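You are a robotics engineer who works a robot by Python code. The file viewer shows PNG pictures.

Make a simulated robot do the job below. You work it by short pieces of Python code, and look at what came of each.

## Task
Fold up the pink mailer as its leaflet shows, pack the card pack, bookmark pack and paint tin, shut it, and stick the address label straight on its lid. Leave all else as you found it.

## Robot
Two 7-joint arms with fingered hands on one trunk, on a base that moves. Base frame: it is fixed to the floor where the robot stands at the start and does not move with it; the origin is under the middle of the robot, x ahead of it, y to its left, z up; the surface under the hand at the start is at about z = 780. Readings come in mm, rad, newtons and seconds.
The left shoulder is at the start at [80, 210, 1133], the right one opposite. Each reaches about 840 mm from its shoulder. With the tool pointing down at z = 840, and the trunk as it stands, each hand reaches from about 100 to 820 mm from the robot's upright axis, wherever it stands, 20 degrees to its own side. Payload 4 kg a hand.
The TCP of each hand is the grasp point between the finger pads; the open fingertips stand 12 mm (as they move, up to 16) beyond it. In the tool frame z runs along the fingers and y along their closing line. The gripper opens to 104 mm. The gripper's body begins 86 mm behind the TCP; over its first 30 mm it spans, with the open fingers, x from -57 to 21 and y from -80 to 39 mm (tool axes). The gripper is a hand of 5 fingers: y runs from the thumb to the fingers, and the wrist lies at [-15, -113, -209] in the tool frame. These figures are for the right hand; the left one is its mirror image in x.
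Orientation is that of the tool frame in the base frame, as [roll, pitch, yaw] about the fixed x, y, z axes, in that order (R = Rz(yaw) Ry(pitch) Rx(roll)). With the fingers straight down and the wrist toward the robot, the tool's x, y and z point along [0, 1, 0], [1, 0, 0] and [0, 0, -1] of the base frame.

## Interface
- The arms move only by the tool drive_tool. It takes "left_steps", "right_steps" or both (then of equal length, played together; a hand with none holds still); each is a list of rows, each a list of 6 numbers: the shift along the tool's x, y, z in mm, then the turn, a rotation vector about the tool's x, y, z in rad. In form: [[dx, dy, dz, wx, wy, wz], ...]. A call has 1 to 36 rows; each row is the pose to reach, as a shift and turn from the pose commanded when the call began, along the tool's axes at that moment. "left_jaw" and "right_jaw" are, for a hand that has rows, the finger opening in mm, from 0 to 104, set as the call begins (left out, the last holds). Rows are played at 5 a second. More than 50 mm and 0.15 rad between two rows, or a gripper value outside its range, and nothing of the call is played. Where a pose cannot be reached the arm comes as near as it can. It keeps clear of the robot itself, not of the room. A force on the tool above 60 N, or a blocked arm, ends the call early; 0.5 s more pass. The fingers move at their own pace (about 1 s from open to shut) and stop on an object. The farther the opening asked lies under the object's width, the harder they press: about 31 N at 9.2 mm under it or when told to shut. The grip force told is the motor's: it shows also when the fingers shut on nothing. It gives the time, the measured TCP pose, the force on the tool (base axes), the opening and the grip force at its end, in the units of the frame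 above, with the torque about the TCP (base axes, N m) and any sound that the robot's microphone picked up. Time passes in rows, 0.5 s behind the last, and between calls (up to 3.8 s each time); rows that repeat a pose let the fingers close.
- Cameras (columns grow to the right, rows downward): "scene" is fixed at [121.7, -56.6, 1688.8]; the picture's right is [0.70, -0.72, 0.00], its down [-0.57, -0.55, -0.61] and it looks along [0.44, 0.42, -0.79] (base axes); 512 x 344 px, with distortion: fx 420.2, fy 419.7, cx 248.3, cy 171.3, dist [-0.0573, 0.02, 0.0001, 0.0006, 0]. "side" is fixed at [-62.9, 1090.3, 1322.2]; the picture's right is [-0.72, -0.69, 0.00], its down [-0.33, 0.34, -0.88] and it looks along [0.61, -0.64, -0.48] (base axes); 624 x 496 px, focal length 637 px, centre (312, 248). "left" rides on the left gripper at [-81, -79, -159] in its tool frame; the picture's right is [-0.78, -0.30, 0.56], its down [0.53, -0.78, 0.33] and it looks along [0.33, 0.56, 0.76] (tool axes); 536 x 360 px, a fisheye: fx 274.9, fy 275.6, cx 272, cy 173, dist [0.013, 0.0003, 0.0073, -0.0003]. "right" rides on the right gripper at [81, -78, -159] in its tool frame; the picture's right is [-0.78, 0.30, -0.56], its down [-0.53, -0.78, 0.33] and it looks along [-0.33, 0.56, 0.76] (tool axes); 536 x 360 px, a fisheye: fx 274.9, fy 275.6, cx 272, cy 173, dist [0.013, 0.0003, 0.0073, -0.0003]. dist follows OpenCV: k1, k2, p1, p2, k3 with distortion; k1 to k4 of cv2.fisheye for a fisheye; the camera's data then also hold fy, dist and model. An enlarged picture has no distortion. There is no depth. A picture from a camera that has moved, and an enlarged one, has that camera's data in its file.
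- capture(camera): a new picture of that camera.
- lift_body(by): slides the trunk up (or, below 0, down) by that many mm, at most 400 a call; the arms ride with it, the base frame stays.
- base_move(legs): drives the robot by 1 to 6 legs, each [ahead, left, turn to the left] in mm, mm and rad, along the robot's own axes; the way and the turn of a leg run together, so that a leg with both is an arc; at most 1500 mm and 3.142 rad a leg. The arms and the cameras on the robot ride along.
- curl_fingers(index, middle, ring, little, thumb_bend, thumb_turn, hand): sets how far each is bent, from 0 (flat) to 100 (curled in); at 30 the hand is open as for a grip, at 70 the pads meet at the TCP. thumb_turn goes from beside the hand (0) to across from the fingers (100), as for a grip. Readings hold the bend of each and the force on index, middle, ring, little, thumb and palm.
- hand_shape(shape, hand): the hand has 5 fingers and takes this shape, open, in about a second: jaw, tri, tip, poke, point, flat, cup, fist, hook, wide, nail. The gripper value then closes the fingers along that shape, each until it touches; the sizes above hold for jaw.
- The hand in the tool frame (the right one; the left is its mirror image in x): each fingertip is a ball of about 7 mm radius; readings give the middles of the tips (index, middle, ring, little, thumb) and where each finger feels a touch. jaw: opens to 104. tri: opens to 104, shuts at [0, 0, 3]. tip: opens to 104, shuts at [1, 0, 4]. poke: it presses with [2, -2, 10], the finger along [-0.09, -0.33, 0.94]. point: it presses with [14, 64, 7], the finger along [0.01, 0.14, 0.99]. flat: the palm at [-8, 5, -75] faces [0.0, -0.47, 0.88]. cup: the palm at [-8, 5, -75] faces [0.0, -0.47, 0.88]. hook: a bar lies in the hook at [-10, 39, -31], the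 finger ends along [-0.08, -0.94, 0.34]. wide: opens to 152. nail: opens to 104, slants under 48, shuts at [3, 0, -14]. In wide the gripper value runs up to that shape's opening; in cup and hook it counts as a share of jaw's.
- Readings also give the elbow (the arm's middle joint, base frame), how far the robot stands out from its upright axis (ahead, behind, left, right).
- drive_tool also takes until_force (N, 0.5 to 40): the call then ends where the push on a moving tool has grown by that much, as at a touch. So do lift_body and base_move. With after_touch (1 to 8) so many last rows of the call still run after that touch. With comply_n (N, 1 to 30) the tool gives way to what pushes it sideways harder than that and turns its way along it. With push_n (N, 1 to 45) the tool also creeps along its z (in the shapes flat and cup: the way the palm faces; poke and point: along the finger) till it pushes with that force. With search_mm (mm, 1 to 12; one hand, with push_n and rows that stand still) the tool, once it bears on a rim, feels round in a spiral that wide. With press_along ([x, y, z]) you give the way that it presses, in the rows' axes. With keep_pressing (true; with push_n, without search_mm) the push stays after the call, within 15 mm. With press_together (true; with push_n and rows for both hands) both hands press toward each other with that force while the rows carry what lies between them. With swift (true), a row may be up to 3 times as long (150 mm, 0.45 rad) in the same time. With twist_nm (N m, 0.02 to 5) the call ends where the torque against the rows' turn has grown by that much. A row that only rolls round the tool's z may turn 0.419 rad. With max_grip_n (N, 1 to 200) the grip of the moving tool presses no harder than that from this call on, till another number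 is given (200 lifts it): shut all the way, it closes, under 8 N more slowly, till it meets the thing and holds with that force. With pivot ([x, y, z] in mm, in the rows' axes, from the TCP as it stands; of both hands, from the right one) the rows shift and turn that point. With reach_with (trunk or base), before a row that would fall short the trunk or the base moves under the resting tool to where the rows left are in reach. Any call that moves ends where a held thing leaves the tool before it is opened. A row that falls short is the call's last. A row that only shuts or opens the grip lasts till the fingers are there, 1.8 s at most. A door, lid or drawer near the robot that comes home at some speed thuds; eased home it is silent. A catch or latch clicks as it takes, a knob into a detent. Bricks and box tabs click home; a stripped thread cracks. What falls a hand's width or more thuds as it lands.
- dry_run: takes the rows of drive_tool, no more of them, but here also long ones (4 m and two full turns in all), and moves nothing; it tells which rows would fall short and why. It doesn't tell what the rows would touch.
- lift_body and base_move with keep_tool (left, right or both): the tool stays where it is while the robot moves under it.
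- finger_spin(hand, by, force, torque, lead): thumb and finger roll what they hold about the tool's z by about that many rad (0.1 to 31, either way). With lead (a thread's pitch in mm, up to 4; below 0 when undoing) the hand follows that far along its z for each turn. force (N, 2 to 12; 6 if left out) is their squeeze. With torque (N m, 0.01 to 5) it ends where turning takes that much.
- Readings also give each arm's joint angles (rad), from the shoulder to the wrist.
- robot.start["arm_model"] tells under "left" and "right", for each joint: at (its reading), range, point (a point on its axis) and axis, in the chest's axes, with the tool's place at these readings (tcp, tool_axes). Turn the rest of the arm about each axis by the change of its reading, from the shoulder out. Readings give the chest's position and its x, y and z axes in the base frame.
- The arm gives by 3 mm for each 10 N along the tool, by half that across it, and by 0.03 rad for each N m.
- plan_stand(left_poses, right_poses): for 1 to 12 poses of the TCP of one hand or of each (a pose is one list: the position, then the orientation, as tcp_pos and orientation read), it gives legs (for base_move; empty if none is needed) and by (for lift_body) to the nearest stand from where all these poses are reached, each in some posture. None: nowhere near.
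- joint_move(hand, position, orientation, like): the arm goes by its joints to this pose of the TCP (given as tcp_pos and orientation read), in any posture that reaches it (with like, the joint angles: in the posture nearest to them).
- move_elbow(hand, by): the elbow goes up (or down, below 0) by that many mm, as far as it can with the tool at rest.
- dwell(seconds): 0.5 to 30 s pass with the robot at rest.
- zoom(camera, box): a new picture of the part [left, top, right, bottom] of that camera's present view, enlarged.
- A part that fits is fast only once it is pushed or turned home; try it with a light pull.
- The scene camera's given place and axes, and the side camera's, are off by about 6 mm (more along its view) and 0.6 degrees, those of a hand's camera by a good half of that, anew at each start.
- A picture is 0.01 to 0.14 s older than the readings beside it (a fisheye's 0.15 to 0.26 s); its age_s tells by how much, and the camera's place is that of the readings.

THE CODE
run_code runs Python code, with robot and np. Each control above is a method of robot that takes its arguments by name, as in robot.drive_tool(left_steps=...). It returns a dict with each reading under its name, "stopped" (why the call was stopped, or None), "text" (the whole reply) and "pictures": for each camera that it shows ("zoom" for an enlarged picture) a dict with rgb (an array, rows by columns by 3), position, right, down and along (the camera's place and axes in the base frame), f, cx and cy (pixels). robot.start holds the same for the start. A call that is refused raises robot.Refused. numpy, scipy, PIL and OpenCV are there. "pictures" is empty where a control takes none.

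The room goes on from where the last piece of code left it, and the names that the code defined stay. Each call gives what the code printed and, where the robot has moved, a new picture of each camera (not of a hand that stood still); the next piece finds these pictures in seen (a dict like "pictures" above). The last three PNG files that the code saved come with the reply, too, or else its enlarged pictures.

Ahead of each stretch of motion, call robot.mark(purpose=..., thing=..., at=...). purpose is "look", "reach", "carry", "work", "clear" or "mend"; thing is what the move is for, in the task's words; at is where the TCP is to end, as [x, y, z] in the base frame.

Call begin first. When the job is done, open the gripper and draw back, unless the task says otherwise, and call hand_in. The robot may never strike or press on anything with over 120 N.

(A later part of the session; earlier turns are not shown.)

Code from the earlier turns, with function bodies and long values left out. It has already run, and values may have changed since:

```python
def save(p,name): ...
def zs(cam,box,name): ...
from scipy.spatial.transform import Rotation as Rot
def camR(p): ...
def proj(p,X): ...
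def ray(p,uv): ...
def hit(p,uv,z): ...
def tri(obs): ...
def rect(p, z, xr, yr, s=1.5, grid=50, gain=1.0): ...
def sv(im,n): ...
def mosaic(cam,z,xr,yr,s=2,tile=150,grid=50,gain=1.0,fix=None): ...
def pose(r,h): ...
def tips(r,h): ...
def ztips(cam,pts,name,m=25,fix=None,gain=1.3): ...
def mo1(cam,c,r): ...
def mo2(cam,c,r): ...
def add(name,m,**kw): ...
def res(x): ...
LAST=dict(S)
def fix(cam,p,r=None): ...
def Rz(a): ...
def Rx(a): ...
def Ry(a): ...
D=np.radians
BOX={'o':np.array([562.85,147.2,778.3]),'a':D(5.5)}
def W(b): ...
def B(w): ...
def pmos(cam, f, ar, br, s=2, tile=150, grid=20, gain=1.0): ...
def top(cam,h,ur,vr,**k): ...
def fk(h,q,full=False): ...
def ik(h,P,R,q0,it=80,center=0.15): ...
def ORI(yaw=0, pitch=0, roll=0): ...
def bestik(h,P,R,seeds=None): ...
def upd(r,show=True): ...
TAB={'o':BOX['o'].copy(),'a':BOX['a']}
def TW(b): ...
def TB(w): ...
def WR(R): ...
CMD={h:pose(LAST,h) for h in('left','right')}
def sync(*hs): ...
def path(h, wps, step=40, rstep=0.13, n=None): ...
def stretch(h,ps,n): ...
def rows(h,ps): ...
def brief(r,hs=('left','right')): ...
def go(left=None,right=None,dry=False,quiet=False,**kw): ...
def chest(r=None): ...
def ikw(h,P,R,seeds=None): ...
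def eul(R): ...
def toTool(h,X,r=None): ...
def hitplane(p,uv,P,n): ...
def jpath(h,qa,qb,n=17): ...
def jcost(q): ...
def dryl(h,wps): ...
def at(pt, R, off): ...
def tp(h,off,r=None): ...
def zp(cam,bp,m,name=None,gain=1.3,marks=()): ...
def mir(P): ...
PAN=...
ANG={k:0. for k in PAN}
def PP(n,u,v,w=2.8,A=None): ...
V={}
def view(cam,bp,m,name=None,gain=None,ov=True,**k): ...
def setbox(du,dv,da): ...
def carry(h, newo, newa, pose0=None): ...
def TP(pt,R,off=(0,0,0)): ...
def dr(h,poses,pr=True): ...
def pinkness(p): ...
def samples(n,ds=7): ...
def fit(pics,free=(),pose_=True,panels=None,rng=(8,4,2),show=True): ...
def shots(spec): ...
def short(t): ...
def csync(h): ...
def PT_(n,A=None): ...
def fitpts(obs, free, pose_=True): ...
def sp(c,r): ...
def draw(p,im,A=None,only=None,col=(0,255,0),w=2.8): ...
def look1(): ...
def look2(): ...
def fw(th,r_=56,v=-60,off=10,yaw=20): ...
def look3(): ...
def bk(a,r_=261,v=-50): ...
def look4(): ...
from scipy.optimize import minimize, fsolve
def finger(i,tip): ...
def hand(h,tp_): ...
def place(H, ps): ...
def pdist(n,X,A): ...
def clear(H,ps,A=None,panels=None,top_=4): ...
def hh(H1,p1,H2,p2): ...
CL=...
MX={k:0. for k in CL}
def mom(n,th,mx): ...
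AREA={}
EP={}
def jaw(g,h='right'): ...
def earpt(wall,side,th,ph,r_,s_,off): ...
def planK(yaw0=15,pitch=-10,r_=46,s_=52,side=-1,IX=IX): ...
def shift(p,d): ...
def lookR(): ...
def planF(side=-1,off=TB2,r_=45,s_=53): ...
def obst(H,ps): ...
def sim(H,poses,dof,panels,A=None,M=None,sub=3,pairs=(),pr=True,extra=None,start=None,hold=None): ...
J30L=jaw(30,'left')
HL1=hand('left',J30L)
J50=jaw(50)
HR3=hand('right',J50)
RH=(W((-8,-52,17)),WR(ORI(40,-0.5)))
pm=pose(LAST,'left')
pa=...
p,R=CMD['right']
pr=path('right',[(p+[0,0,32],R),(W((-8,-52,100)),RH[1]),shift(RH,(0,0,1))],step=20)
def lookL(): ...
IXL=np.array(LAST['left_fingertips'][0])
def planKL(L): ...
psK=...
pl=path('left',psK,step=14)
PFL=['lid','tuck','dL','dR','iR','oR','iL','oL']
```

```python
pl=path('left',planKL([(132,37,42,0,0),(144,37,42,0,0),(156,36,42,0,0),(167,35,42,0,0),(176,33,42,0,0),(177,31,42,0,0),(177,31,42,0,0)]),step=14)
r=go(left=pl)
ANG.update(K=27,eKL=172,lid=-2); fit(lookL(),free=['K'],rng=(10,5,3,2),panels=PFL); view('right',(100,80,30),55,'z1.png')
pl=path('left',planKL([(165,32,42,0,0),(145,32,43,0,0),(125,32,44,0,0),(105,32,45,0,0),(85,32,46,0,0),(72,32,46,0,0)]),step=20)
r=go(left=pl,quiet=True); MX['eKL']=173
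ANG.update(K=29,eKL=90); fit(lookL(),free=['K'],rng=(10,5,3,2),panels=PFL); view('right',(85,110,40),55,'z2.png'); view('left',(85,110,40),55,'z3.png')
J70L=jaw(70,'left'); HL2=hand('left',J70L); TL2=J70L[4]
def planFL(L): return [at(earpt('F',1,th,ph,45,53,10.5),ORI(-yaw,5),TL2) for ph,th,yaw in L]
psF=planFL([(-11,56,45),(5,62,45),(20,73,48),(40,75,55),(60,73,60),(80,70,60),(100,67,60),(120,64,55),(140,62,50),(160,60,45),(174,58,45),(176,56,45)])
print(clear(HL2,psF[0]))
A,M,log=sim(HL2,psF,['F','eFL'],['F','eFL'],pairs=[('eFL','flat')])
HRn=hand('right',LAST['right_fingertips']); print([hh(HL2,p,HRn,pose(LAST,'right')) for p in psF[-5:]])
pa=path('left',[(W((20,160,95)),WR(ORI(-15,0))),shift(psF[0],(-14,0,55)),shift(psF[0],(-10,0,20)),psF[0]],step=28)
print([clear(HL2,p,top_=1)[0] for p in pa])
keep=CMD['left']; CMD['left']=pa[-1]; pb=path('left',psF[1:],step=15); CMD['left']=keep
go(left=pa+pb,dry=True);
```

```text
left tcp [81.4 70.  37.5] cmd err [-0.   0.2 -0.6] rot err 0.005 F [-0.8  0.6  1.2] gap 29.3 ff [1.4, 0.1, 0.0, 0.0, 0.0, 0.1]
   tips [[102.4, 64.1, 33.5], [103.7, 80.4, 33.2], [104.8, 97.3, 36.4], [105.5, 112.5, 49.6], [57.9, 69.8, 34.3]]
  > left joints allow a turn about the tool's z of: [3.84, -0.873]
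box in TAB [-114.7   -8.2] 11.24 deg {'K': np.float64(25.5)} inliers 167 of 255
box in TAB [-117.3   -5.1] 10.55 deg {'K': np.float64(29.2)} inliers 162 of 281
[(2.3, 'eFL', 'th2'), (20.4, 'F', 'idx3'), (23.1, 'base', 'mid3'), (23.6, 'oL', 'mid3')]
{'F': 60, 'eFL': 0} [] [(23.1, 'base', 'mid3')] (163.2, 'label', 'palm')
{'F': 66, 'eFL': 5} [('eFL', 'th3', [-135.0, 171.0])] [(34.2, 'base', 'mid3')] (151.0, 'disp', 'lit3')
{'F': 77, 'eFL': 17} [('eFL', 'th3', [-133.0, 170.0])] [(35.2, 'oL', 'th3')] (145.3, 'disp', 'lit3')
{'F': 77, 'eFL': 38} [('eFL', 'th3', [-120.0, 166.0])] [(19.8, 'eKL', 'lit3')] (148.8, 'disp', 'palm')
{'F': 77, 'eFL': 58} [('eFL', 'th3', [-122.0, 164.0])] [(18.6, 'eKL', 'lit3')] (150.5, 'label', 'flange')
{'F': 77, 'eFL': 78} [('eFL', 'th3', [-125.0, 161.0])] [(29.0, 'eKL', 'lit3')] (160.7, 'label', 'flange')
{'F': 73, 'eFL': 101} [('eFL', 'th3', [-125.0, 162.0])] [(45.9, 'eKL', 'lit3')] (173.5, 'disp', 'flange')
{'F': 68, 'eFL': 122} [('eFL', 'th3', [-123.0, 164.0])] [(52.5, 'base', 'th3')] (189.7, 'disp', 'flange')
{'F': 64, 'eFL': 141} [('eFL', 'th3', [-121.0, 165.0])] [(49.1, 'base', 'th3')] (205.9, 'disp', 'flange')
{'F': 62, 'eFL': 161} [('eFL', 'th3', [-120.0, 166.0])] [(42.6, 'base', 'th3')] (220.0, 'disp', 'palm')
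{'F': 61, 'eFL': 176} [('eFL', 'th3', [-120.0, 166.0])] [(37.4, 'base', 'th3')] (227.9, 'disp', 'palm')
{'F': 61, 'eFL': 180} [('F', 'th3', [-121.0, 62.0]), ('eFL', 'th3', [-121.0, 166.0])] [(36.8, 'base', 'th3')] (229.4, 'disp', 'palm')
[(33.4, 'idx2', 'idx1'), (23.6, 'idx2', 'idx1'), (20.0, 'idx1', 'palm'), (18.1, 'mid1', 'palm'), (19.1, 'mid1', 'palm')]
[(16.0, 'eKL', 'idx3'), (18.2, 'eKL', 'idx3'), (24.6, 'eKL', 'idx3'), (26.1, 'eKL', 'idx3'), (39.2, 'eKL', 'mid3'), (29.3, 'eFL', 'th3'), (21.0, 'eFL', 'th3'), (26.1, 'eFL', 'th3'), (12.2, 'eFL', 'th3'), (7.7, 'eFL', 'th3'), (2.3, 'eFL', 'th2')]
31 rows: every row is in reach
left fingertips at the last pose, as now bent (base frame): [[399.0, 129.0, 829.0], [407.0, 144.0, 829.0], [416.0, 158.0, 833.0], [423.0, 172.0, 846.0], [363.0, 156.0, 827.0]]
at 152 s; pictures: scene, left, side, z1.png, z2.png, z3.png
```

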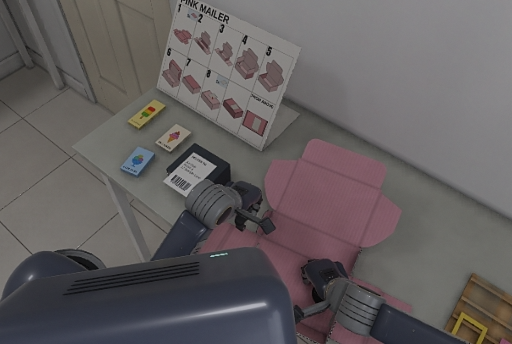

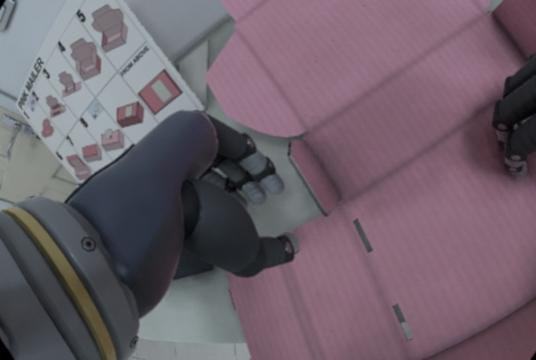

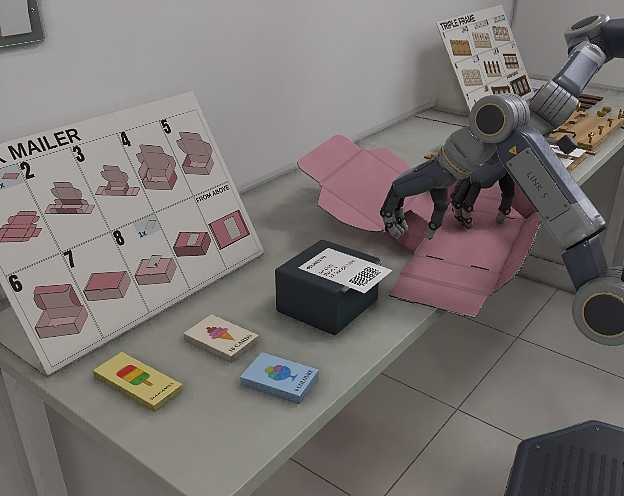

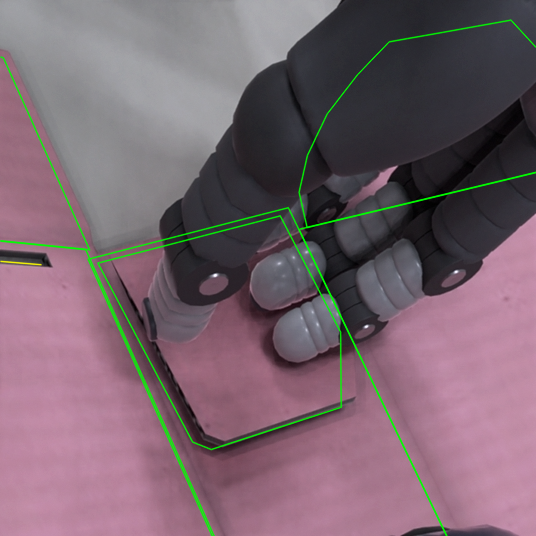

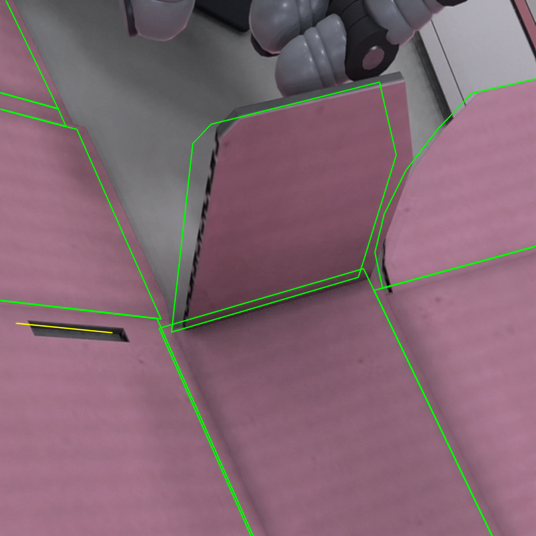

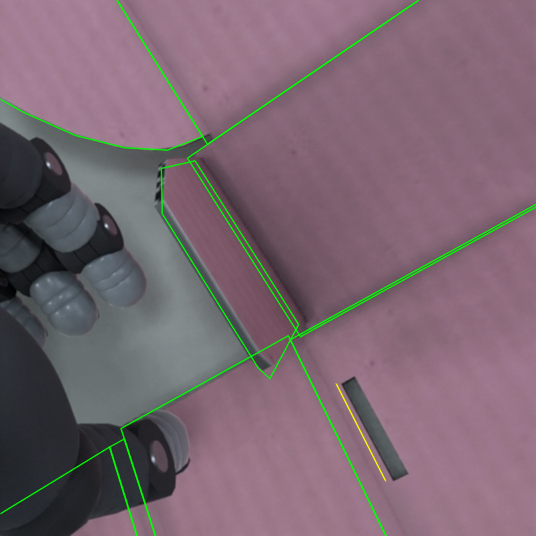

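```python
import inspect
BOX['o']=TW((-114.3,-10.4,0)); BOX['a']=TAB['a']+D(11.8)
print(BOX, ANG)
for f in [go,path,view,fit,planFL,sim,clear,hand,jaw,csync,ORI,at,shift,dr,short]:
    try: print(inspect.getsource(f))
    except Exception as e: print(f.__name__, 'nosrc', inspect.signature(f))
```

```text
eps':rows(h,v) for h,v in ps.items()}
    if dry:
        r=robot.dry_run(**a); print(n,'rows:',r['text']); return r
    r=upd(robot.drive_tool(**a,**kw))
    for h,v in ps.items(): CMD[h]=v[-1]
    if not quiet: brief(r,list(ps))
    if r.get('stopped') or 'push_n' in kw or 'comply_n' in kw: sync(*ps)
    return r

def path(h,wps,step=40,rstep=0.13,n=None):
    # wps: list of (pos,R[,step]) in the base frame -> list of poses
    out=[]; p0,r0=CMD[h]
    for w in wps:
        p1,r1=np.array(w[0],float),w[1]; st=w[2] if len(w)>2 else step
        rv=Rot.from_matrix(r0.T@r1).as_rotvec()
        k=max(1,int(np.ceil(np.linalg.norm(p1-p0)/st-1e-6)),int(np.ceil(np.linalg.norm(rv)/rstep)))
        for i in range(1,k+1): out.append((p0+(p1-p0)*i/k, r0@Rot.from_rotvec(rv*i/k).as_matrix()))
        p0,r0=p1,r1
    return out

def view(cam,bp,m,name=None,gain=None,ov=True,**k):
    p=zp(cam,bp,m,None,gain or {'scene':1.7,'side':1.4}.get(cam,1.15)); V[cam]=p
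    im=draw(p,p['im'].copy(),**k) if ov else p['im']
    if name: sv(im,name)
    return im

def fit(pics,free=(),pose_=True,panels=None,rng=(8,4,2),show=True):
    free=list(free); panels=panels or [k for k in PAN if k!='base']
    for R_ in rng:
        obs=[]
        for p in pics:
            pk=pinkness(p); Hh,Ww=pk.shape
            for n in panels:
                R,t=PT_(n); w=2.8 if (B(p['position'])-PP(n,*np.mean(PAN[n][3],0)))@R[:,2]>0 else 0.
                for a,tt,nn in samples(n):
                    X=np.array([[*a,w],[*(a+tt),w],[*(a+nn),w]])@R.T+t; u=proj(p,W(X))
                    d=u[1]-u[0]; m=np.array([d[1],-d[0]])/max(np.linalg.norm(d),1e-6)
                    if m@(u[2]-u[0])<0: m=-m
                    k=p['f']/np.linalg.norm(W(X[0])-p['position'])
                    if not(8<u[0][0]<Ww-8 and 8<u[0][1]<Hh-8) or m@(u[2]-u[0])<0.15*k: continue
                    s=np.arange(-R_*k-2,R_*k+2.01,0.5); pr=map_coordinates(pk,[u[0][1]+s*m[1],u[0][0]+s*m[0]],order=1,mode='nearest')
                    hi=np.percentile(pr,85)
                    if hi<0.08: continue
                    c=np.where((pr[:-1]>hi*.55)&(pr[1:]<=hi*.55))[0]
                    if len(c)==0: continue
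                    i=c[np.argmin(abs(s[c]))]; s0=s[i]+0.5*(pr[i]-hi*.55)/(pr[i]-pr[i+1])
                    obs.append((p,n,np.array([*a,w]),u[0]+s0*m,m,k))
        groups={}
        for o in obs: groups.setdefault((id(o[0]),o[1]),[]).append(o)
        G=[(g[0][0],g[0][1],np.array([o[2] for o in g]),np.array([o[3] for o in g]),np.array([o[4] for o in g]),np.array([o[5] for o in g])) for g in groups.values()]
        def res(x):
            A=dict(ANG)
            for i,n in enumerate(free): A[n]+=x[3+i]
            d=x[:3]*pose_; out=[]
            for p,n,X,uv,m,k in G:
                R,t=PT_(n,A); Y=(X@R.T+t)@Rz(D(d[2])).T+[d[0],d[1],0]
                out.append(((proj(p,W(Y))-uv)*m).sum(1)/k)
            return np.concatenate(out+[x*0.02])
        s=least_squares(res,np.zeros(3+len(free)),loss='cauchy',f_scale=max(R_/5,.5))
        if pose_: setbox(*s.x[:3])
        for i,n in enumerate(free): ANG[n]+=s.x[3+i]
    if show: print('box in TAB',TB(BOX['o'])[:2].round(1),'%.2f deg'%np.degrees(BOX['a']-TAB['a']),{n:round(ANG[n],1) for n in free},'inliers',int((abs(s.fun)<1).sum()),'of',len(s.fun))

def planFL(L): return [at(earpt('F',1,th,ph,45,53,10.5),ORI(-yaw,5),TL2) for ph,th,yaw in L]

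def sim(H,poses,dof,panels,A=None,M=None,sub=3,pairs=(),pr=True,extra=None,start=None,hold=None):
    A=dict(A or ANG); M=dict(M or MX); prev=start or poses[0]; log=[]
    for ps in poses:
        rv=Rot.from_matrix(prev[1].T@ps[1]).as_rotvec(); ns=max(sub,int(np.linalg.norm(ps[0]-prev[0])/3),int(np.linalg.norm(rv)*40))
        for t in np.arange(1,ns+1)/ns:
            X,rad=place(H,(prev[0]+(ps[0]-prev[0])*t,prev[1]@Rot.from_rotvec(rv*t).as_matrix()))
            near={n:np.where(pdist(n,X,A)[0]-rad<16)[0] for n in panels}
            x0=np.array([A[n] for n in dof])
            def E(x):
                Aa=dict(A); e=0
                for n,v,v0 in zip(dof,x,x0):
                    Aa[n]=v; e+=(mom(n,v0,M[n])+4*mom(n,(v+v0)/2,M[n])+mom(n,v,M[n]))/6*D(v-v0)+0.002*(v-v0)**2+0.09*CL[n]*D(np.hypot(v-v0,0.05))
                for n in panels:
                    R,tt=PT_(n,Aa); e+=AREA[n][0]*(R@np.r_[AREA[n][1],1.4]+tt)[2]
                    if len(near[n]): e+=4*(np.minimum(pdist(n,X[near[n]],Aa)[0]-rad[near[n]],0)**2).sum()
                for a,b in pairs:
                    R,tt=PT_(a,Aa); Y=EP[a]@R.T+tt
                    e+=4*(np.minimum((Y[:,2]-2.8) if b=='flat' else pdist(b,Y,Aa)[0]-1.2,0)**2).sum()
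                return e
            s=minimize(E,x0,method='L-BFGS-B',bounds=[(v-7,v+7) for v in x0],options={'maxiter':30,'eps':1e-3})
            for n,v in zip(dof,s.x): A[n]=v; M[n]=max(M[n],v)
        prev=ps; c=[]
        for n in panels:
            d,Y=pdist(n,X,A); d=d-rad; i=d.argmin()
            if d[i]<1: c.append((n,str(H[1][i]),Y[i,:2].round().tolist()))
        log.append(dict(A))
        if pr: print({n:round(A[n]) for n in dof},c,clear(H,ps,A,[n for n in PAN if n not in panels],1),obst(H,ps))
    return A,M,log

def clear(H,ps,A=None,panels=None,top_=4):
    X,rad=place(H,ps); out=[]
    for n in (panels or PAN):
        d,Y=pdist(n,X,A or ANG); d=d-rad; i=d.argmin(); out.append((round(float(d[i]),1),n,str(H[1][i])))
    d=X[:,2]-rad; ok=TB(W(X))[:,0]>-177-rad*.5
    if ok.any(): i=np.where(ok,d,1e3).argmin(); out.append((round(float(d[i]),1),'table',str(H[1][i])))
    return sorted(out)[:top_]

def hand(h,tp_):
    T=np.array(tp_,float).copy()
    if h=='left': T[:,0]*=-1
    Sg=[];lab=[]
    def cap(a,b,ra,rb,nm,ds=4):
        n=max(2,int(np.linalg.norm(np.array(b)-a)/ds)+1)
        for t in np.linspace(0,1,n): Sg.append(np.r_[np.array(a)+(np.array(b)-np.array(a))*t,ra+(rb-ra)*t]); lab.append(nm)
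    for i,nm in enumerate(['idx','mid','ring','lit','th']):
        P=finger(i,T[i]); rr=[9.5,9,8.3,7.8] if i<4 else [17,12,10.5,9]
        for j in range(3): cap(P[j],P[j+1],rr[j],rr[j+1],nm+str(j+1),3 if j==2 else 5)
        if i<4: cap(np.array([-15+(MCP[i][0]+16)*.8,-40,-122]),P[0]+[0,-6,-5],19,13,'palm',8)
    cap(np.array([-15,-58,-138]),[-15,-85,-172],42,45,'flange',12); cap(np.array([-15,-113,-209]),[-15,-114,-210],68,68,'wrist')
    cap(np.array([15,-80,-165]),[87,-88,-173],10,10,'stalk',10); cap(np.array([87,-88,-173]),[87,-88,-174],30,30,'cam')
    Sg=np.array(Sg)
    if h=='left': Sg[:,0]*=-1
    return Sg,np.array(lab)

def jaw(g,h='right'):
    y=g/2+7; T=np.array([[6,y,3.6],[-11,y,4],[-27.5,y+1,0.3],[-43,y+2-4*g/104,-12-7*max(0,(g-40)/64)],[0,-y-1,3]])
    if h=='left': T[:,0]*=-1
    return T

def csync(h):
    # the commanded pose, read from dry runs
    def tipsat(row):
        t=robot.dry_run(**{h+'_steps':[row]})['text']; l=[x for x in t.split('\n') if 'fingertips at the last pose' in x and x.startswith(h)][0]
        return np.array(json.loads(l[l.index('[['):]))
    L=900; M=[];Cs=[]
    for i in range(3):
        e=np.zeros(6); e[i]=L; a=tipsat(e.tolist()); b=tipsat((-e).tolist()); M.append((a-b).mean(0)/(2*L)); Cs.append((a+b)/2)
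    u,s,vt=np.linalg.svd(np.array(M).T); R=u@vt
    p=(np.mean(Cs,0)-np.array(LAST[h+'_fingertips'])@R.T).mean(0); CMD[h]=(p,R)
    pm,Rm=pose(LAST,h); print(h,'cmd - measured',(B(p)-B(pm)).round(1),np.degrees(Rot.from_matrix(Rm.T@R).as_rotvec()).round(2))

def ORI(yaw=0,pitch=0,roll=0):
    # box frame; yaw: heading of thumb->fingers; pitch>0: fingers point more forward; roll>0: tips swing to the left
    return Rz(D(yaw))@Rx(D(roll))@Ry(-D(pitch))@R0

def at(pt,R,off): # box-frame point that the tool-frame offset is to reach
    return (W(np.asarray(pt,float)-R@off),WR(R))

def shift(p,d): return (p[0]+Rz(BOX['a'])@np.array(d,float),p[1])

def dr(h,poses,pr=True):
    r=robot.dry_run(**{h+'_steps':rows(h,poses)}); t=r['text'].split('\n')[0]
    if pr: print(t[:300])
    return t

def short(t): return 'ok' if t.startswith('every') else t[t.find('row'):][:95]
at 152 s; pictures: none, as the robot has not moved
```

```python
print(BOX, {k:round(v,1) for k,v in ANG.items()}); print({k:round(v,1) for k,v in MX.items()})
view('scene',(60,0,20),300,'a.png'); view('side',(40,30,20),260,'b.png'); view('left',(0,120,30),150,'c.png')
```

```text
{'o': array([450.07301035, 125.89271002, 778.3       ]), 'a': np.float64(0.301941960595019)} {'base': 0.0, 'F': np.float64(55.9), 'K': np.float64(29.2), 'lid': -2, 'tuck': 0.0, 'eKL': 90, 'eFL': 0, 'dL': 0.0, 'oL': 0.0, 'sL': 0.0, 'iL': 0.0, 'eKR': np.float64(91.7), 'eFR': 89, 'dR': 0.0, 'oR': 0.0, 'sR': 0.0, 'iR': 0.0, 'bx': 0.0, 'by': 0.0, 'bz': 0.0}
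{'F': 142, 'K': 102, 'lid': 0.0, 'tuck': 0.0, 'dL': 0.0, 'dR': 0.0, 'oL': 0.0, 'oR': 0.0, 'sL': 0.0, 'sR': 0.0, 'iL': 0.0, 'iR': 0.0, 'eFL': 0.0, 'eFR': 172, 'eKL': 173, 'eKR': 175}
at 152 s; pictures: a.png, b.png, c.png
```

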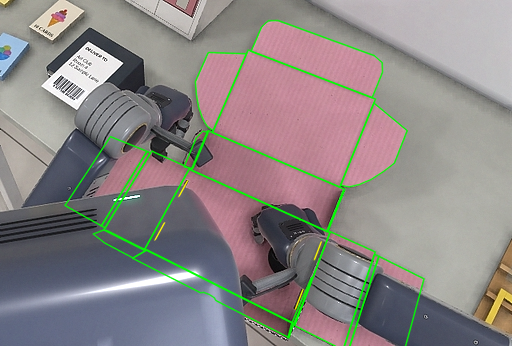

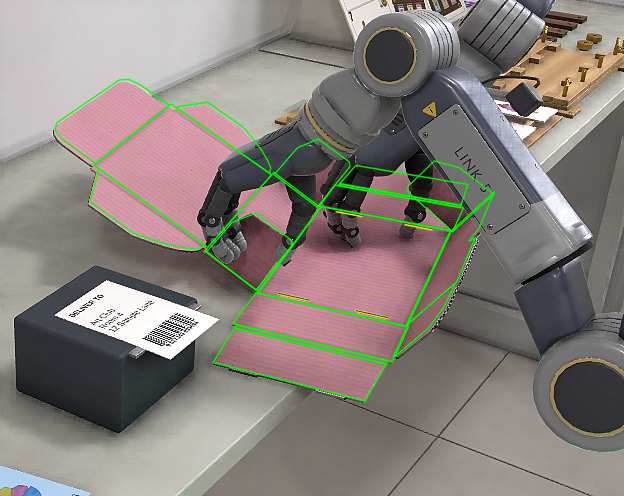

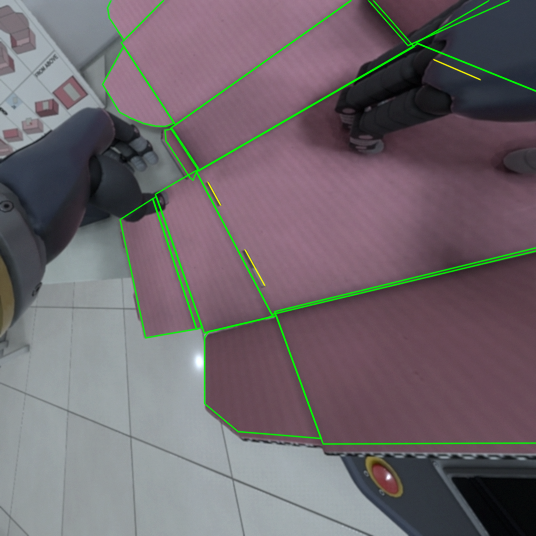

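```python
fit([V['left'],V['side']],free=['F'],pose_=False,panels=['F','eFL'],rng=(6,3,2))
psF=planFL([(-15,56,45),(5,62,45),(20,73,48),(40,75,55),(60,73,60),(80,70,60),(100,67,60),(120,64,55),(140,62,50),(160,60,45),(174,58,45),(176,56,45)])
pa=path('left',[(W((20,160,95)),WR(ORI(-15,0))),shift(psF[0],(-14,0,55)),shift(psF[0],(-10,0,20)),psF[0]],step=28)
for p in pa: print(B(p[0]).round(), clear(HL2,p,top_=2),obst(HL2,p))
dr('left',pa)
A,M,log=sim(HL2,psF,['F','eFL'],['F','eFL'])
```

```text
box in TAB [-114.3  -10.4] 11.80 deg {'F': np.float64(54.1)} inliers 38 of 57
[ 44. 154.  82.] [(18.3, 'eKL', 'idx3'), (59.8, 'K', 'idx3')] (76.4, 'disp', 'lit3')
[ 20. 160.  95.] [(24.6, 'eKL', 'idx3'), (80.2, 'oL', 'th3')] (83.9, 'disp', 'lit3')
[ -5. 154.  93.] [(25.9, 'eKL', 'idx3'), (65.4, 'eFL', 'th3')] (98.2, 'disp', 'lit3')
[-29. 149.  92.] [(39.2, 'eKL', 'mid3'), (45.9, 'eFL', 'th3')] (116.2, 'disp', 'lit3')
[-54. 143.  90.] [(29.1, 'eFL', 'th3'), (54.4, 'eKL', 'ring3')] (136.9, 'disp', 'lit3')
[-79. 138.  89.] [(20.4, 'eFL', 'th3'), (47.7, 'F', 'th3')] (159.4, 'disp', 'lit3')
[-103.  132.   87.] [(26.1, 'eFL', 'th3'), (38.5, 'F', 'idx3')] (183.5, 'disp', 'lit3')
[-101.  132.   70.] [(12.6, 'eFL', 'th3'), (29.8, 'F', 'idx3')] (180.1, 'disp', 'lit3')
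[-99. 132.  52.] [(8.7, 'eFL', 'th3'), (21.1, 'F', 'idx3')] (178.3, 'disp', 'lit3')
[-89. 132.  32.] [(2.8, 'eFL', 'th2'), (17.5, 'F', 'idx3')] (171.9, 'disp', 'lit1')
every row is in reach
{'F': 60, 'eFL': 0} [] [(21.2, 'base', 'mid3')] (171.9, 'disp', 'lit1')
{'F': 66, 'eFL': 5} [('eFL', 'th3', [-135.0, 171.0])] [(34.2, 'base', 'mid3')] (156.6, 'disp', 'lit3')
{'F': 77, 'eFL': 17} [('eFL', 'th3', [-133.0, 170.0])] [(35.2, 'oL', 'th3')] (150.7, 'disp', 'lit3')
{'F': 77, 'eFL': 38} [('eFL', 'th3', [-120.0, 166.0])] [(19.8, 'eKL', 'lit3')] (153.8, 'disp', 'palm')
{'F': 77, 'eFL': 58} [('eFL', 'th3', [-122.0, 164.0])] [(18.6, 'eKL', 'lit3')] (155.8, 'label', 'flange')
{'F': 77, 'eFL': 78} [('eFL', 'th3', [-125.0, 161.0])] [(29.0, 'eKL', 'lit3')] (165.9, 'label', 'flange')
{'F': 73, 'eFL': 101} [('eFL', 'th3', [-125.0, 162.0])] [(45.9, 'eKL', 'lit3')] (178.1, 'disp', 'flange')
{'F': 68, 'eFL': 122} [('eFL', 'th3', [-123.0, 164.0])] [(52.5, 'base', 'th3')] (194.5, 'disp', 'flange')
{'F': 64, 'eFL': 141} [('eFL', 'th3', [-121.0, 165.0])] [(49.1, 'base', 'th3')] (210.8, 'disp', 'flange')
{'F': 62, 'eFL': 161} [('eFL', 'th3', [-120.0, 166.0])] [(42.6, 'base', 'th3')] (225.1, 'disp', 'palm')
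{'F': 61, 'eFL': 176} [('eFL', 'th3', [-120.0, 166.0])] [(37.4, 'base', 'th3')] (233.1, 'disp', 'palm')
{'F': 61, 'eFL': 180} [('F', 'th3', [-121.0, 62.0]), ('eFL', 'th3', [-121.0, 166.0])] [(36.8, 'base', 'th3')] (234.7, 'disp', 'palm')
at 152 s; pictures: scene, side
```

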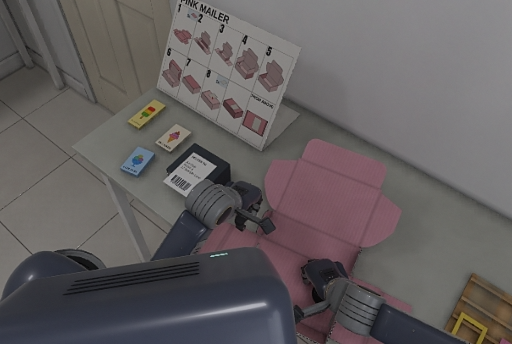

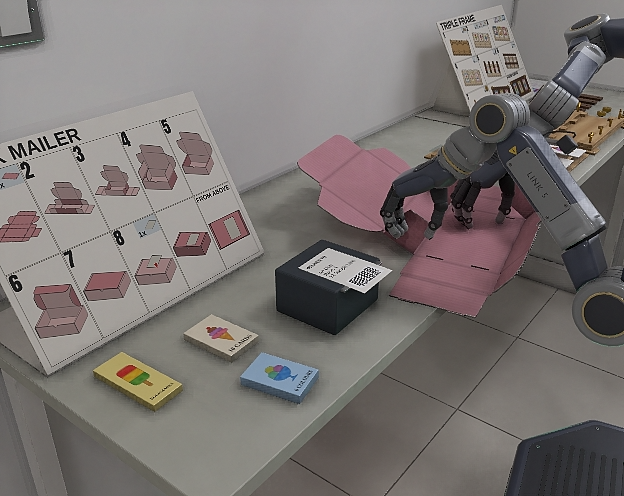

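```python
robot.mark(purpose='reach',thing='front left ear of the pink mailer',at=psF[0][0].round().tolist())
r=go(left=pa,left_jaw=70)
view('left',(-110,140,45),90,'a.png'); view('side',(-90,130,45),110,'b.png')
print(tips('left') if 'tips' in globals() else '')
```

```text
left tcp [-89.9 132.3  31.3] cmd err [-0.6  0.3 -0.8] rot err 0.003 F [-0.4  0.   0.1] gap 69.8 ff [0.0, 0.0, 0.1, 0.0, 0.0, 0.0]
   tips [[-64.6, 98.0, 31.0], [-52.5, 111.0, 30.9], [-40.0, 121.9, 35.4], [-29.0, 132.3, 47.8], [-119.8, 162.3, 24.0]]
  > left joints allow a turn about the tool's z of: [0.524, 0.0]
Traceback (most recent call last):
  File "code85", line 4, in <module>
    print(tips('left') if 'tips' in globals() else '')
          ~~~~^^^^^^^^
TypeError: tips() missing 1 required positional argument: 'h'
at 155 s; pictures: scene, left, side, a.png, b.png
```

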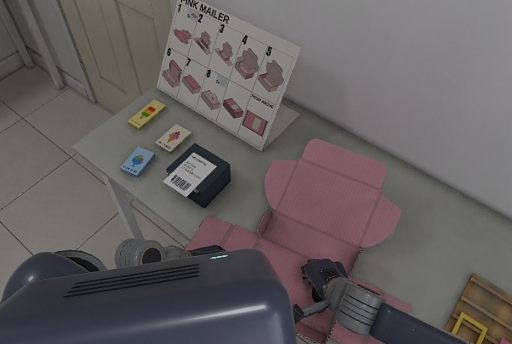

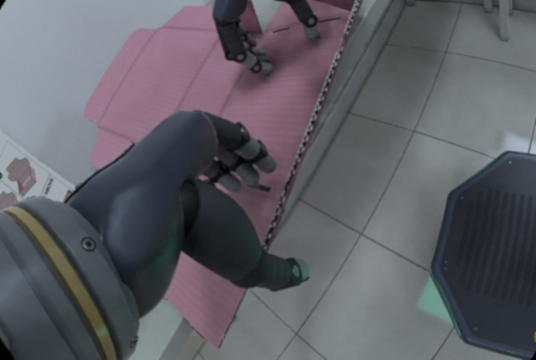

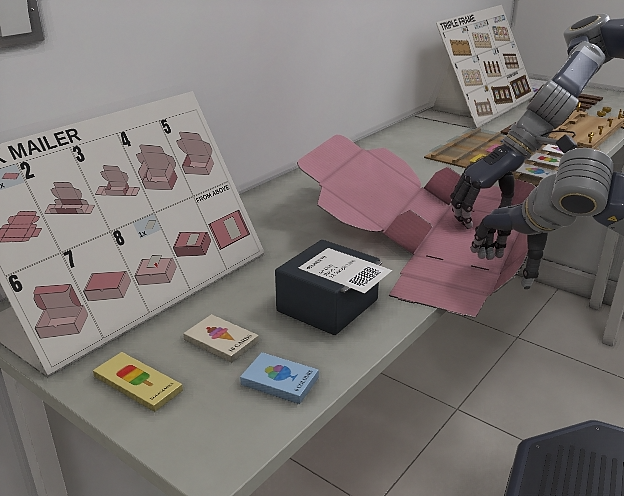

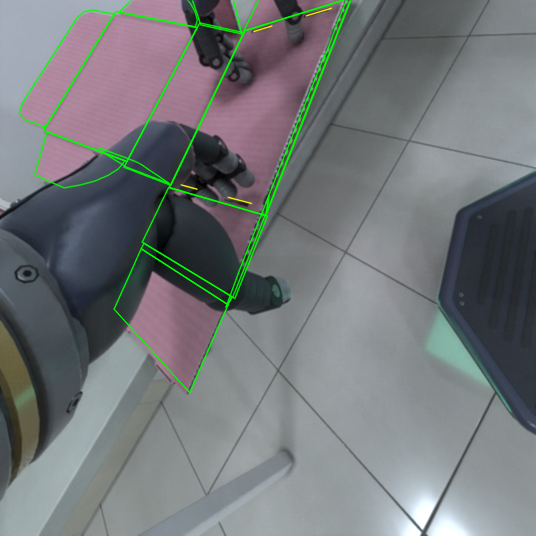

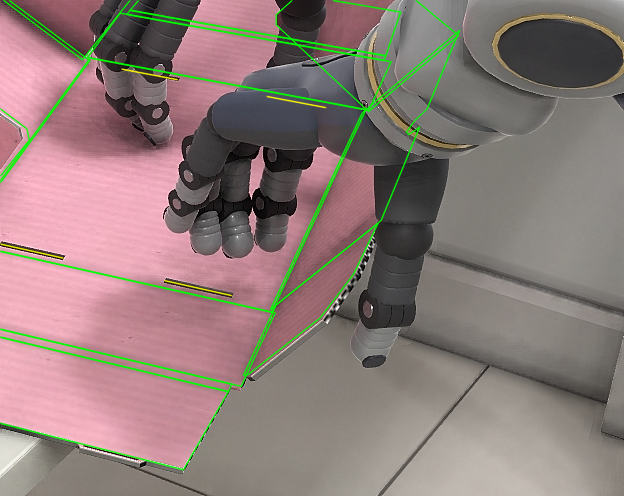

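```python
pw=path('left',psF[1:],step=14)
t=dr('left',pw); print(len(pw))
if t.startswith('every'):
    robot.mark(purpose='work',thing='front left ear of the pink mailer',at=B(pw[-1][0]).round().tolist() and pw[-1][0].round().tolist())
    r=go(left=pw)
    view('left',(-100,80,45),90,'a.png',ov=False); view('side',(-90,90,45),110,'b.png',ov=False)
```

```text
every row is in reach
21
left tcp [-57.3  32.3  53.1] cmd err [ 0.6  0.8 -0.3] rot err 0.006 F [ 1.7 -0.2  0.1] gap 67.1 ff [0.1, 0.0, 0.0, 0.1, 1.0, 0.1]
   tips [[-32.0, -2.1, 52.7], [-19.9, 10.9, 52.6], [-7.4, 21.8, 57.1], [3.6, 32.2, 69.5], [-86.4, 62.4, 47.9]]
  > left joints allow a turn about the tool's z of: [4.014, -1.222]
at 160 s; pictures: scene, left, side, a.png, b.png
```

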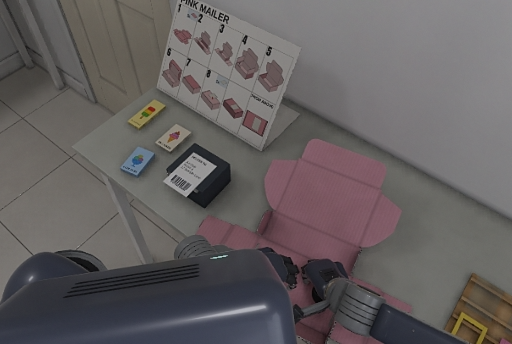

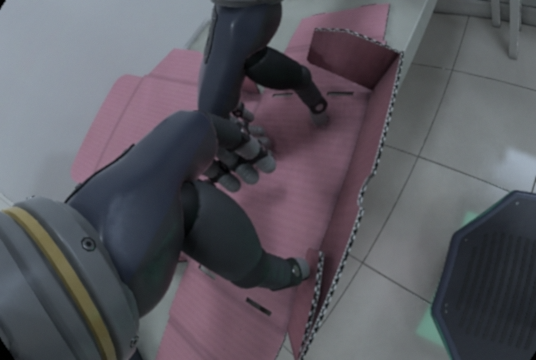

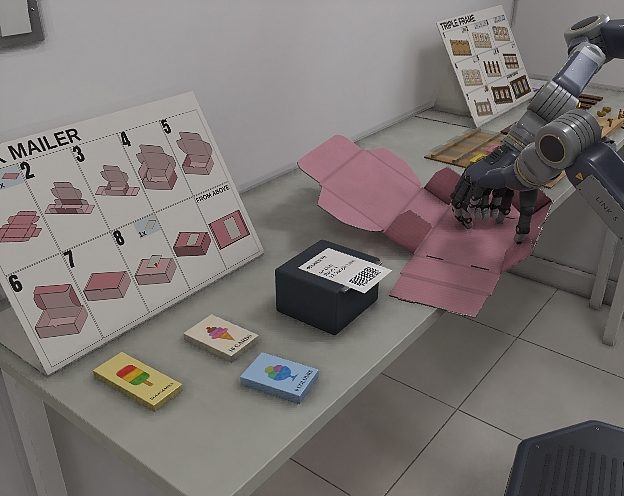

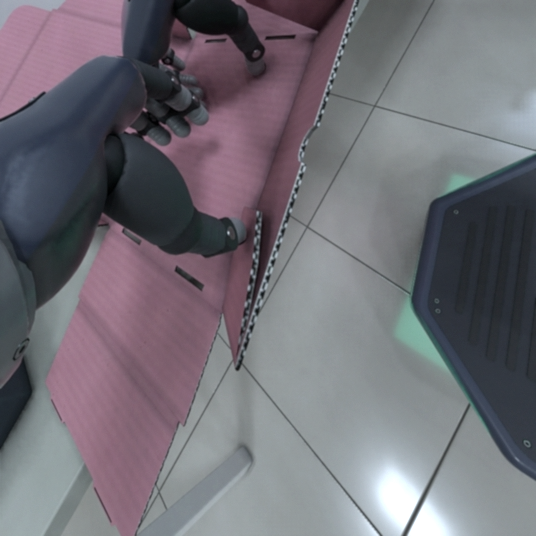

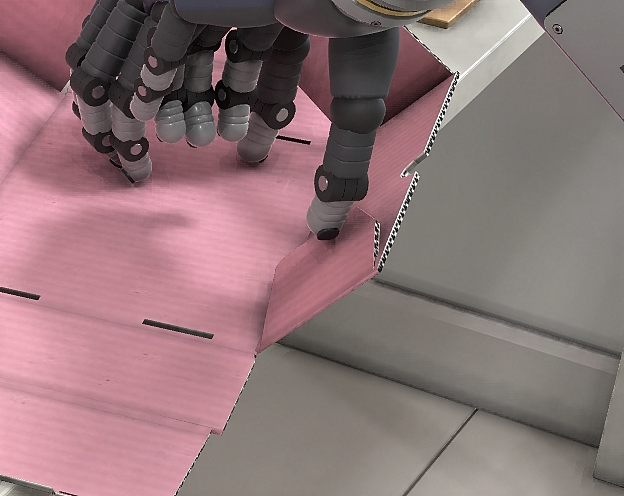

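```python
ANG['eFL']=173; MX['eFL']=173; ANG['F']=58
HL36=hand('left',jaw(36,'left')); TL36=jaw(36,'left')[4]
def edgeL(al,u=-48,L=143):  # outer edge of the left panel taken as straight
    return np.array([u,117+L*np.cos(D(al)),1.4+L*np.sin(D(al))])
def raiseL(al,p,yaw=-84,dy=0,dz=0,u=-48,T=None):
    T=TL36 if T is None else T
    return at(edgeL(al,u),ORI(yaw,p),T+np.array([0,11.5+dy,-14+dz]))
rel=planFL([(160,59,45),(140,60,47),(120,60,50),(100,60,52),(84,60,54)])
A0=dict(ANG); A0['eFL']=90; A0['F']=60
pr=path('left',rel,step=22)
c0=raiseL(0,45,dy=12)
wp=[(rel[-1][0]+np.array([0,0,48])+Rz(BOX['a'])@[0,14,0],WR(ORI(-58,10))),(W((-40,170,105)),WR(ORI(-68,22))),(W((-45,245,60)),WR(ORI(-80,38))),shift(c0,(0,4,12)),c0]
old=CMD['left']; CMD['left']=pr[-1]; p2=path('left',wp,step=35); CMD['left']=old
for p in p2: print(B(p[0]).round(), clear(HL2,p,A0,top_=2),obst(HL2,p))
print(len(pr),len(p2)); dr('left',pr+p2)
up=[raiseL(a,p) for a,p in [(0,45),(10,45),(20,44),(30,42),(40,39),(50,35),(60,29),(70,22),(80,16),(90,11),(100,6)]]
dr('left',pr+p2+up)
for p in up: print(B(p[0]).round(), clear(HL36,p,A0,[n for n in PAN if n not in('oL','sL','iL')],top_=2),obst(HL36,p))
A,M,log=sim(HL36,[c0]+up,['oL','sL','iL'],['oL','sL','iL'],A=A0)
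```

```text
[-27. 102.  97.] [(14.7, 'eFL', 'th3'), (46.4, 'eKL', 'ring3')] (181.3, 'disp', 'th3')
[-27. 109. 121.] [(33.5, 'eFL', 'th3'), (64.1, 'eKL', 'ring3')] (178.8, 'disp', 'th3')
[-32. 129. 116.] [(44.6, 'eFL', 'idx3'), (60.8, 'eKL', 'ring3')] (161.9, 'label', 'th2')
[-36. 150. 110.] [(34.7, 'eFL', 'idx3'), (62.3, 'eKL', 'ring3')] (145.2, 'label', 'th2')
[-40. 170. 105.] [(33.2, 'eFL', 'idx3'), (69.0, 'eKL', 'ring3')] (130.5, 'label', 'th2')
[-42. 195.  90.] [(40.8, 'eFL', 'idx3'), (55.8, 'iL', 'th3')] (112.0, 'label', 'th2')
[-43. 220.  75.] [(37.5, 'iL', 'th3'), (61.0, 'eFL', 'idx3')] (91.1, 'label', 'palm')
[-45. 245.  60.] [(24.4, 'iL', 'th3'), (74.2, 'sL', 'idx3')] (73.8, 'label', 'palm')
[-46. 250.  34.] [(11.7, 'iL', 'th3'), (52.8, 'sL', 'idx3')] (56.3, 'label', 'palm')
[-47. 255.   7.] [(23.7, 'iL', 'mid3'), (29.8, 'table', 'ring3')] (49.4, 'label', 'palm')
[-47. 251.  -5.] [(11.7, 'iL', 'mid3'), (17.8, 'table', 'ring3')] (49.6, 'label', 'palm')
5 11
every row is in reach
every row is in reach
[-46. 242.   4.] [(14.2, 'table', 'ring3'), (97.7, 'eFL', 'mid3')] (47.6, 'label', 'palm')
[-46. 240.  29.] [(39.1, 'table', 'ring3'), (95.5, 'eFL', 'mid3')] (51.9, 'label', 'palm')
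[-46. 233.  52.] [(62.5, 'table', 'ring3'), (88.7, 'eFL', 'mid2')] (63.3, 'label', 'palm')
[-46. 223.  74.] [(78.8, 'eFL', 'idx3'), (83.8, 'table', 'ring3')] (78.2, 'label', 'palm')
[-46. 208.  94.] [(68.2, 'eFL', 'idx3'), (95.5, 'F', 'idx3')] (91.8, 'label', 'flange')
[-46. 191. 110.] [(59.4, 'eFL', 'idx3'), (91.7, 'F', 'idx3')] (106.8, 'label', 'flange')
[-46. 171. 123.] [(52.6, 'eFL', 'idx3'), (89.0, 'F', 'idx3')] (126.1, 'label', 'flange')
[-46. 148. 131.] [(49.8, 'eFL', 'mid3'), (88.1, 'F', 'idx3')] (149.6, 'label', 'flange')
[-46. 125. 136.] [(47.8, 'eFL', 'th3'), (85.0, 'F', 'th3')] (172.9, 'label', 'flange')
[-46. 101. 136.] [(40.6, 'eFL', 'th3'), (80.9, 'F', 'th3')] (191.5, 'disp', 'th2')
[-46.  77. 133.] [(39.2, 'eFL', 'th3'), (79.0, 'F', 'th3')] (209.1, 'disp', 'th2')
{'oL': 0, 'sL': 0, 'iL': 0} [('iL', 'mid3', [-34.0, 231.0])] [(5.8, 'table', 'ring3')] (49.6, 'label', 'palm')
{'oL': 0, 'sL': 0, 'iL': 0} [] [(14.2, 'table', 'ring3')] (47.6, 'label', 'palm')
{'oL': -2, 'sL': 0, 'iL': 0} [] [(39.1, 'table', 'ring3')] (51.9, 'label', 'palm')
{'oL': -2, 'sL': 0, 'iL': 0} [] [(62.5, 'table', 'ring3')] (63.3, 'label', 'palm')
{'oL': -1, 'sL': 0, 'iL': 0} [] [(78.8, 'eFL', 'idx3')] (78.2, 'label', 'palm')
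{'oL': -1, 'sL': 0, 'iL': 0} [] [(68.2, 'eFL', 'idx3')] (91.8, 'label', 'flange')
{'oL': -1, 'sL': 0, 'iL': 0} [] [(59.4, 'eFL', 'idx3')] (106.8, 'label', 'flange')
{'oL': -1, 'sL': 0, 'iL': 0} [] [(52.6, 'eFL', 'idx3')] (126.1, 'label', 'flange')
{'oL': -1, 'sL': 0, 'iL': 0} [] [(49.8, 'eFL', 'mid3')] (149.6, 'label', 'flange')
{'oL': -1, 'sL': 0, 'iL': 0} [] [(47.8, 'eFL', 'th3')] (172.9, 'label', 'flange')
{'oL': -1, 'sL': 0, 'iL': 0} [] [(40.6, 'eFL', 'th3')] (191.5, 'disp', 'th2')
{'oL': -1, 'sL': 0, 'iL': 0} [] [(39.2, 'eFL', 'th3')] (209.1, 'disp', 'th2')
at 160 s; pictures: scene, side
```

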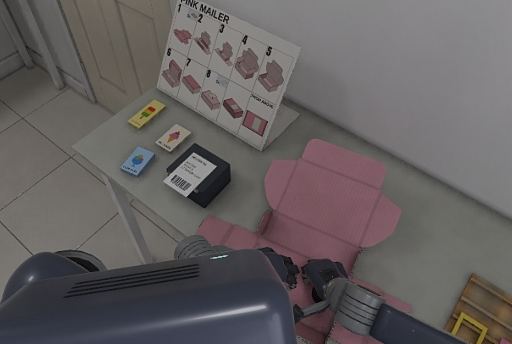

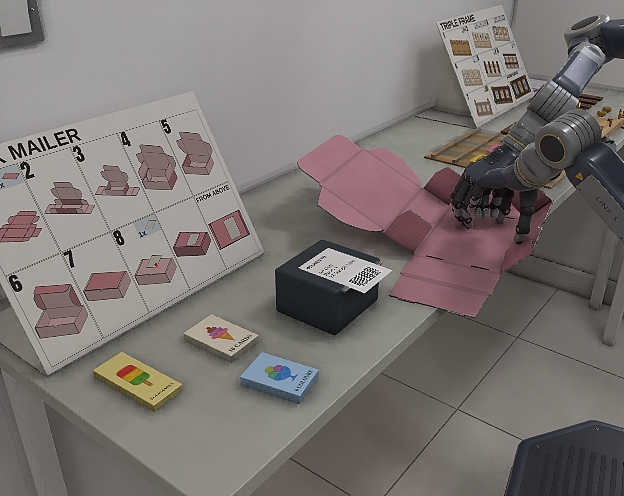

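```python
G=56
HLg=hand('left',jaw(G,'left')); TLg=jaw(G,'left')[4]
print(finger(4,jaw(G)[4]).round()); print(finger(0,jaw(G)[0]).round())
def raiseL(al,p,yaw=-84,d=128,off=10.5,u=-48,T=None):
    T=TLg if T is None else T
    a=D(al); pt=np.array([u,117+d*np.cos(a)+off*np.sin(a),1.4+d*np.sin(a)-off*np.cos(a)])
    return at(pt,ORI(yaw,p),T)
c0=raiseL(0,50,d=160,off=15); c1=raiseL(0,50,d=128,off=15)
for p in (c0,c1): print(B(p[0]).round(),clear(HLg,p,A0,top_=3),obst(HLg,p))
up=[raiseL(a,p) for a,p in [(0,50),(10,50),(20,48),(30,45),(40,41),(50,36),(60,30),(70,24),(80,18),(90,13),(100,8),(106,6)]]
A,M,log=sim(HLg,[c0,c1]+up,['oL','sL','iL'],['oL','sL','iL'],A=A0)
dr('left',pr+p2[:-2]+[c0,c1]+up)
```

```text
[[ -2. -33. -98.]
 [ -1. -43. -51.]
 [ -0. -44. -19.]
 [  0. -36.   3.]]
[[ 10.  27. -82.]
 [  8.  45. -38.]
 [  7.  42. -12.]
 [  6.  35.   4.]]
[-46. 256.  16.] [(13.6, 'iL', 'th3'), (35.5, 'table', 'ring3'), (45.8, 'sL', 'idx3')] (49.5, 'label', 'lit1')
[-46. 224.  16.] [(-2.0, 'iL', 'th3'), (30.3, 'sL', 'idx3'), (31.9, 'oL', 'idx3')] (49.0, 'label', 'palm')
{'oL': 0, 'sL': 0, 'iL': 0} [] [(35.5, 'table', 'ring3')] (49.5, 'label', 'lit1')
{'oL': 1, 'sL': 0, 'iL': 0} [('iL', 'th3', [-50.0, 263.0])] [(35.5, 'table', 'ring3')] (49.0, 'label', 'palm')
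{'oL': 2, 'sL': 1, 'iL': 1} [('iL', 'th3', [-50.0, 263.0])] [(40.0, 'table', 'ring3')] (49.4, 'label', 'palm')
{'oL': -2, 'sL': -1, 'iL': -1} [] [(62.4, 'table', 'ring3')] (55.1, 'label', 'palm')
{'oL': -2, 'sL': -1, 'iL': -1} [] [(70.0, 'eFL', 'idx3')] (66.3, 'label', 'palm')
{'oL': -1, 'sL': -1, 'iL': -1} [] [(64.1, 'eFL', 'idx3')] (78.6, 'label', 'flange')
{'oL': -1, 'sL': -1, 'iL': -1} [] [(59.2, 'eFL', 'idx3')] (92.2, 'label', 'flange')
{'oL': -1, 'sL': -1, 'iL': 0} [] [(56.0, 'eFL', 'idx3')] (108.5, 'label', 'flange')
{'oL': -1, 'sL': 0, 'iL': 0} [] [(55.4, 'eFL', 'idx3')] (128.8, 'label', 'flange')
{'oL': -1, 'sL': 0, 'iL': 0} [] [(58.3, 'eFL', 'th3')] (151.2, 'label', 'flange')
{'oL': -1, 'sL': 0, 'iL': 0} [] [(48.1, 'eFL', 'th3')] (173.2, 'label', 'th2')
{'oL': -1, 'sL': 0, 'iL': 0} [] [(41.9, 'eFL', 'th3')] (190.7, 'disp', 'th2')
{'oL': -1, 'sL': 0, 'iL': 0} [] [(40.7, 'eFL', 'th3')] (207.8, 'disp', 'th2')
{'oL': -1, 'sL': 0, 'iL': 0} [] [(42.5, 'eFL', 'th3')] (217.7, 'disp', 'th2')
every row is in reach
at 160 s; pictures: scene, side
```

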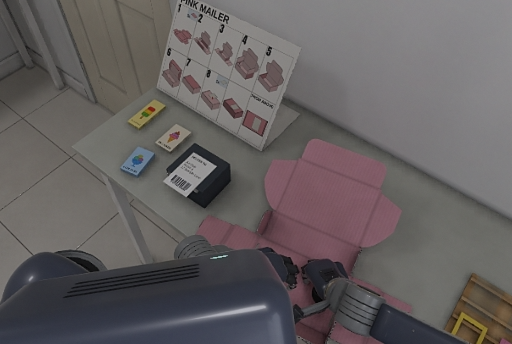

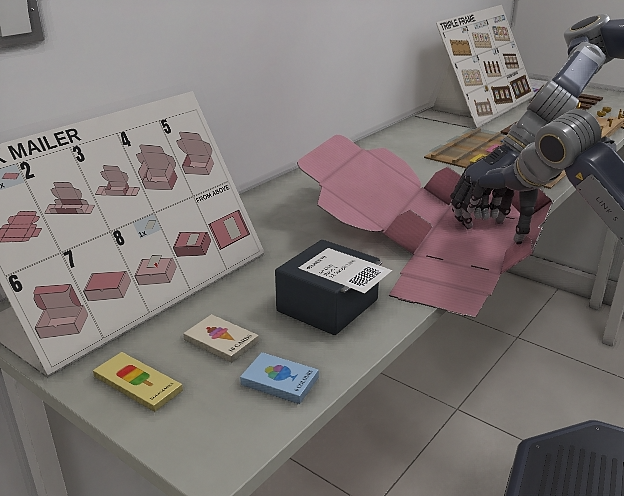

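```python
print(AREA); print(EP.keys())
X,rad=place(HLg,up[1]); 
for a in (0,5,10,12):
    Aa=dict(A0); Aa['oL']=a; d=pdist('iL',X,Aa)[0]-rad; print(a,d.min().round(1),HLg[1][d.argmin()])
pp=[c1]+[raiseL(a,50) for a in (0,2,4,6,8,10)]
A,M,log=sim(HLg,pp,['oL','sL','iL'],['oL','sL','iL'],A=A0)
```

```text
{'base': (np.float64(0.1534104), array([-0., -0.])), 'F': (np.float64(0.06748887200000002), array([-1.08269794e+02,  2.52993519e-15])), 'K': (np.float64(0.06853836000000002), array([108.75,   0.  ])), 'lid': (np.float64(0.135524312), array([215.85,   0.  ])), 'tuck': (np.float64(0.05492212), array([ 3.19840560e+02, -1.55440533e-15])), 'eKL': (np.float64(0.018143180000000002), array([107.60670878, 147.42516016])), 'eFL': (np.float64(0.018143180000000002), array([-107.60670878,  147.42516016])), 'dL': (np.float64(0.02700148), array([218.27719024, 131.35936633])), 'oL': (np.float64(0.04594655999999999), array([ -0.  , 151.35])), 'sL': (np.float64(0.004181760000000007), array([ -0., 189.])), 'iL': (np.float64(0.04138068000000001), array([ -0.        , 225.41347518])), 'eKR': (np.float64(0.018143180000000002), array([ 107.60670878, -147.42516016])), 'eFR': (np.float64(0.018143180000000002), array([-107.60670878, -147.42516016])), 'dR': (np.float64(0.02700148), array([ 218.27719024, -131.35936633])), 'oR': (np.float64(0.04594655999999999), array([   0.  , -151.35])), 'sR': (np.float64(0.004181760000000007), array([   0., -189.])), 'iR': (np.float64(0.04138068000000001), array([   0.        , -225.41347518]))}
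dict_keys(['base', 'F', 'K', 'lid', 'tuck', 'eKL', 'eFL', 'dL', 'oL', 'sL', 'iL', 'eKR', 'eFR', 'dR', 'oR', 'sR', 'iR'])
0 1.5 th3
5 -9.7 th3
10 -3.4 th3
12 1.4 th3
{'oL': 1, 'sL': 0, 'iL': 0} [('iL', 'th3', [-50.0, 263.0])] [(35.5, 'table', 'ring3')] (49.0, 'label', 'palm')
{'oL': 2, 'sL': 1, 'iL': 1} [('iL', 'th3', [-50.0, 263.0])] [(40.0, 'table', 'ring3')] (49.4, 'label', 'palm')
{'oL': 3, 'sL': 1, 'iL': 1} [('iL', 'th3', [-50.0, 263.0])] [(44.5, 'table', 'ring3')] (50.0, 'label', 'palm')
{'oL': 4, 'sL': 2, 'iL': 2} [('iL', 'th3', [-49.0, 260.0])] [(48.9, 'table', 'ring3')] (51.0, 'label', 'palm')
{'oL': -2, 'sL': -2, 'iL': -1} [('iL', 'th3', [-48.0, 245.0])] [(53.4, 'table', 'ring3')] (52.2, 'label', 'palm')
{'oL': -2, 'sL': -1, 'iL': -1} [] [(57.9, 'table', 'ring3')] (53.5, 'label', 'palm')
{'oL': -2, 'sL': -1, 'iL': -1} [] [(62.4, 'table', 'ring3')] (55.1, 'label', 'palm')
at 160 s; pictures: none, as the robot has not moved
```

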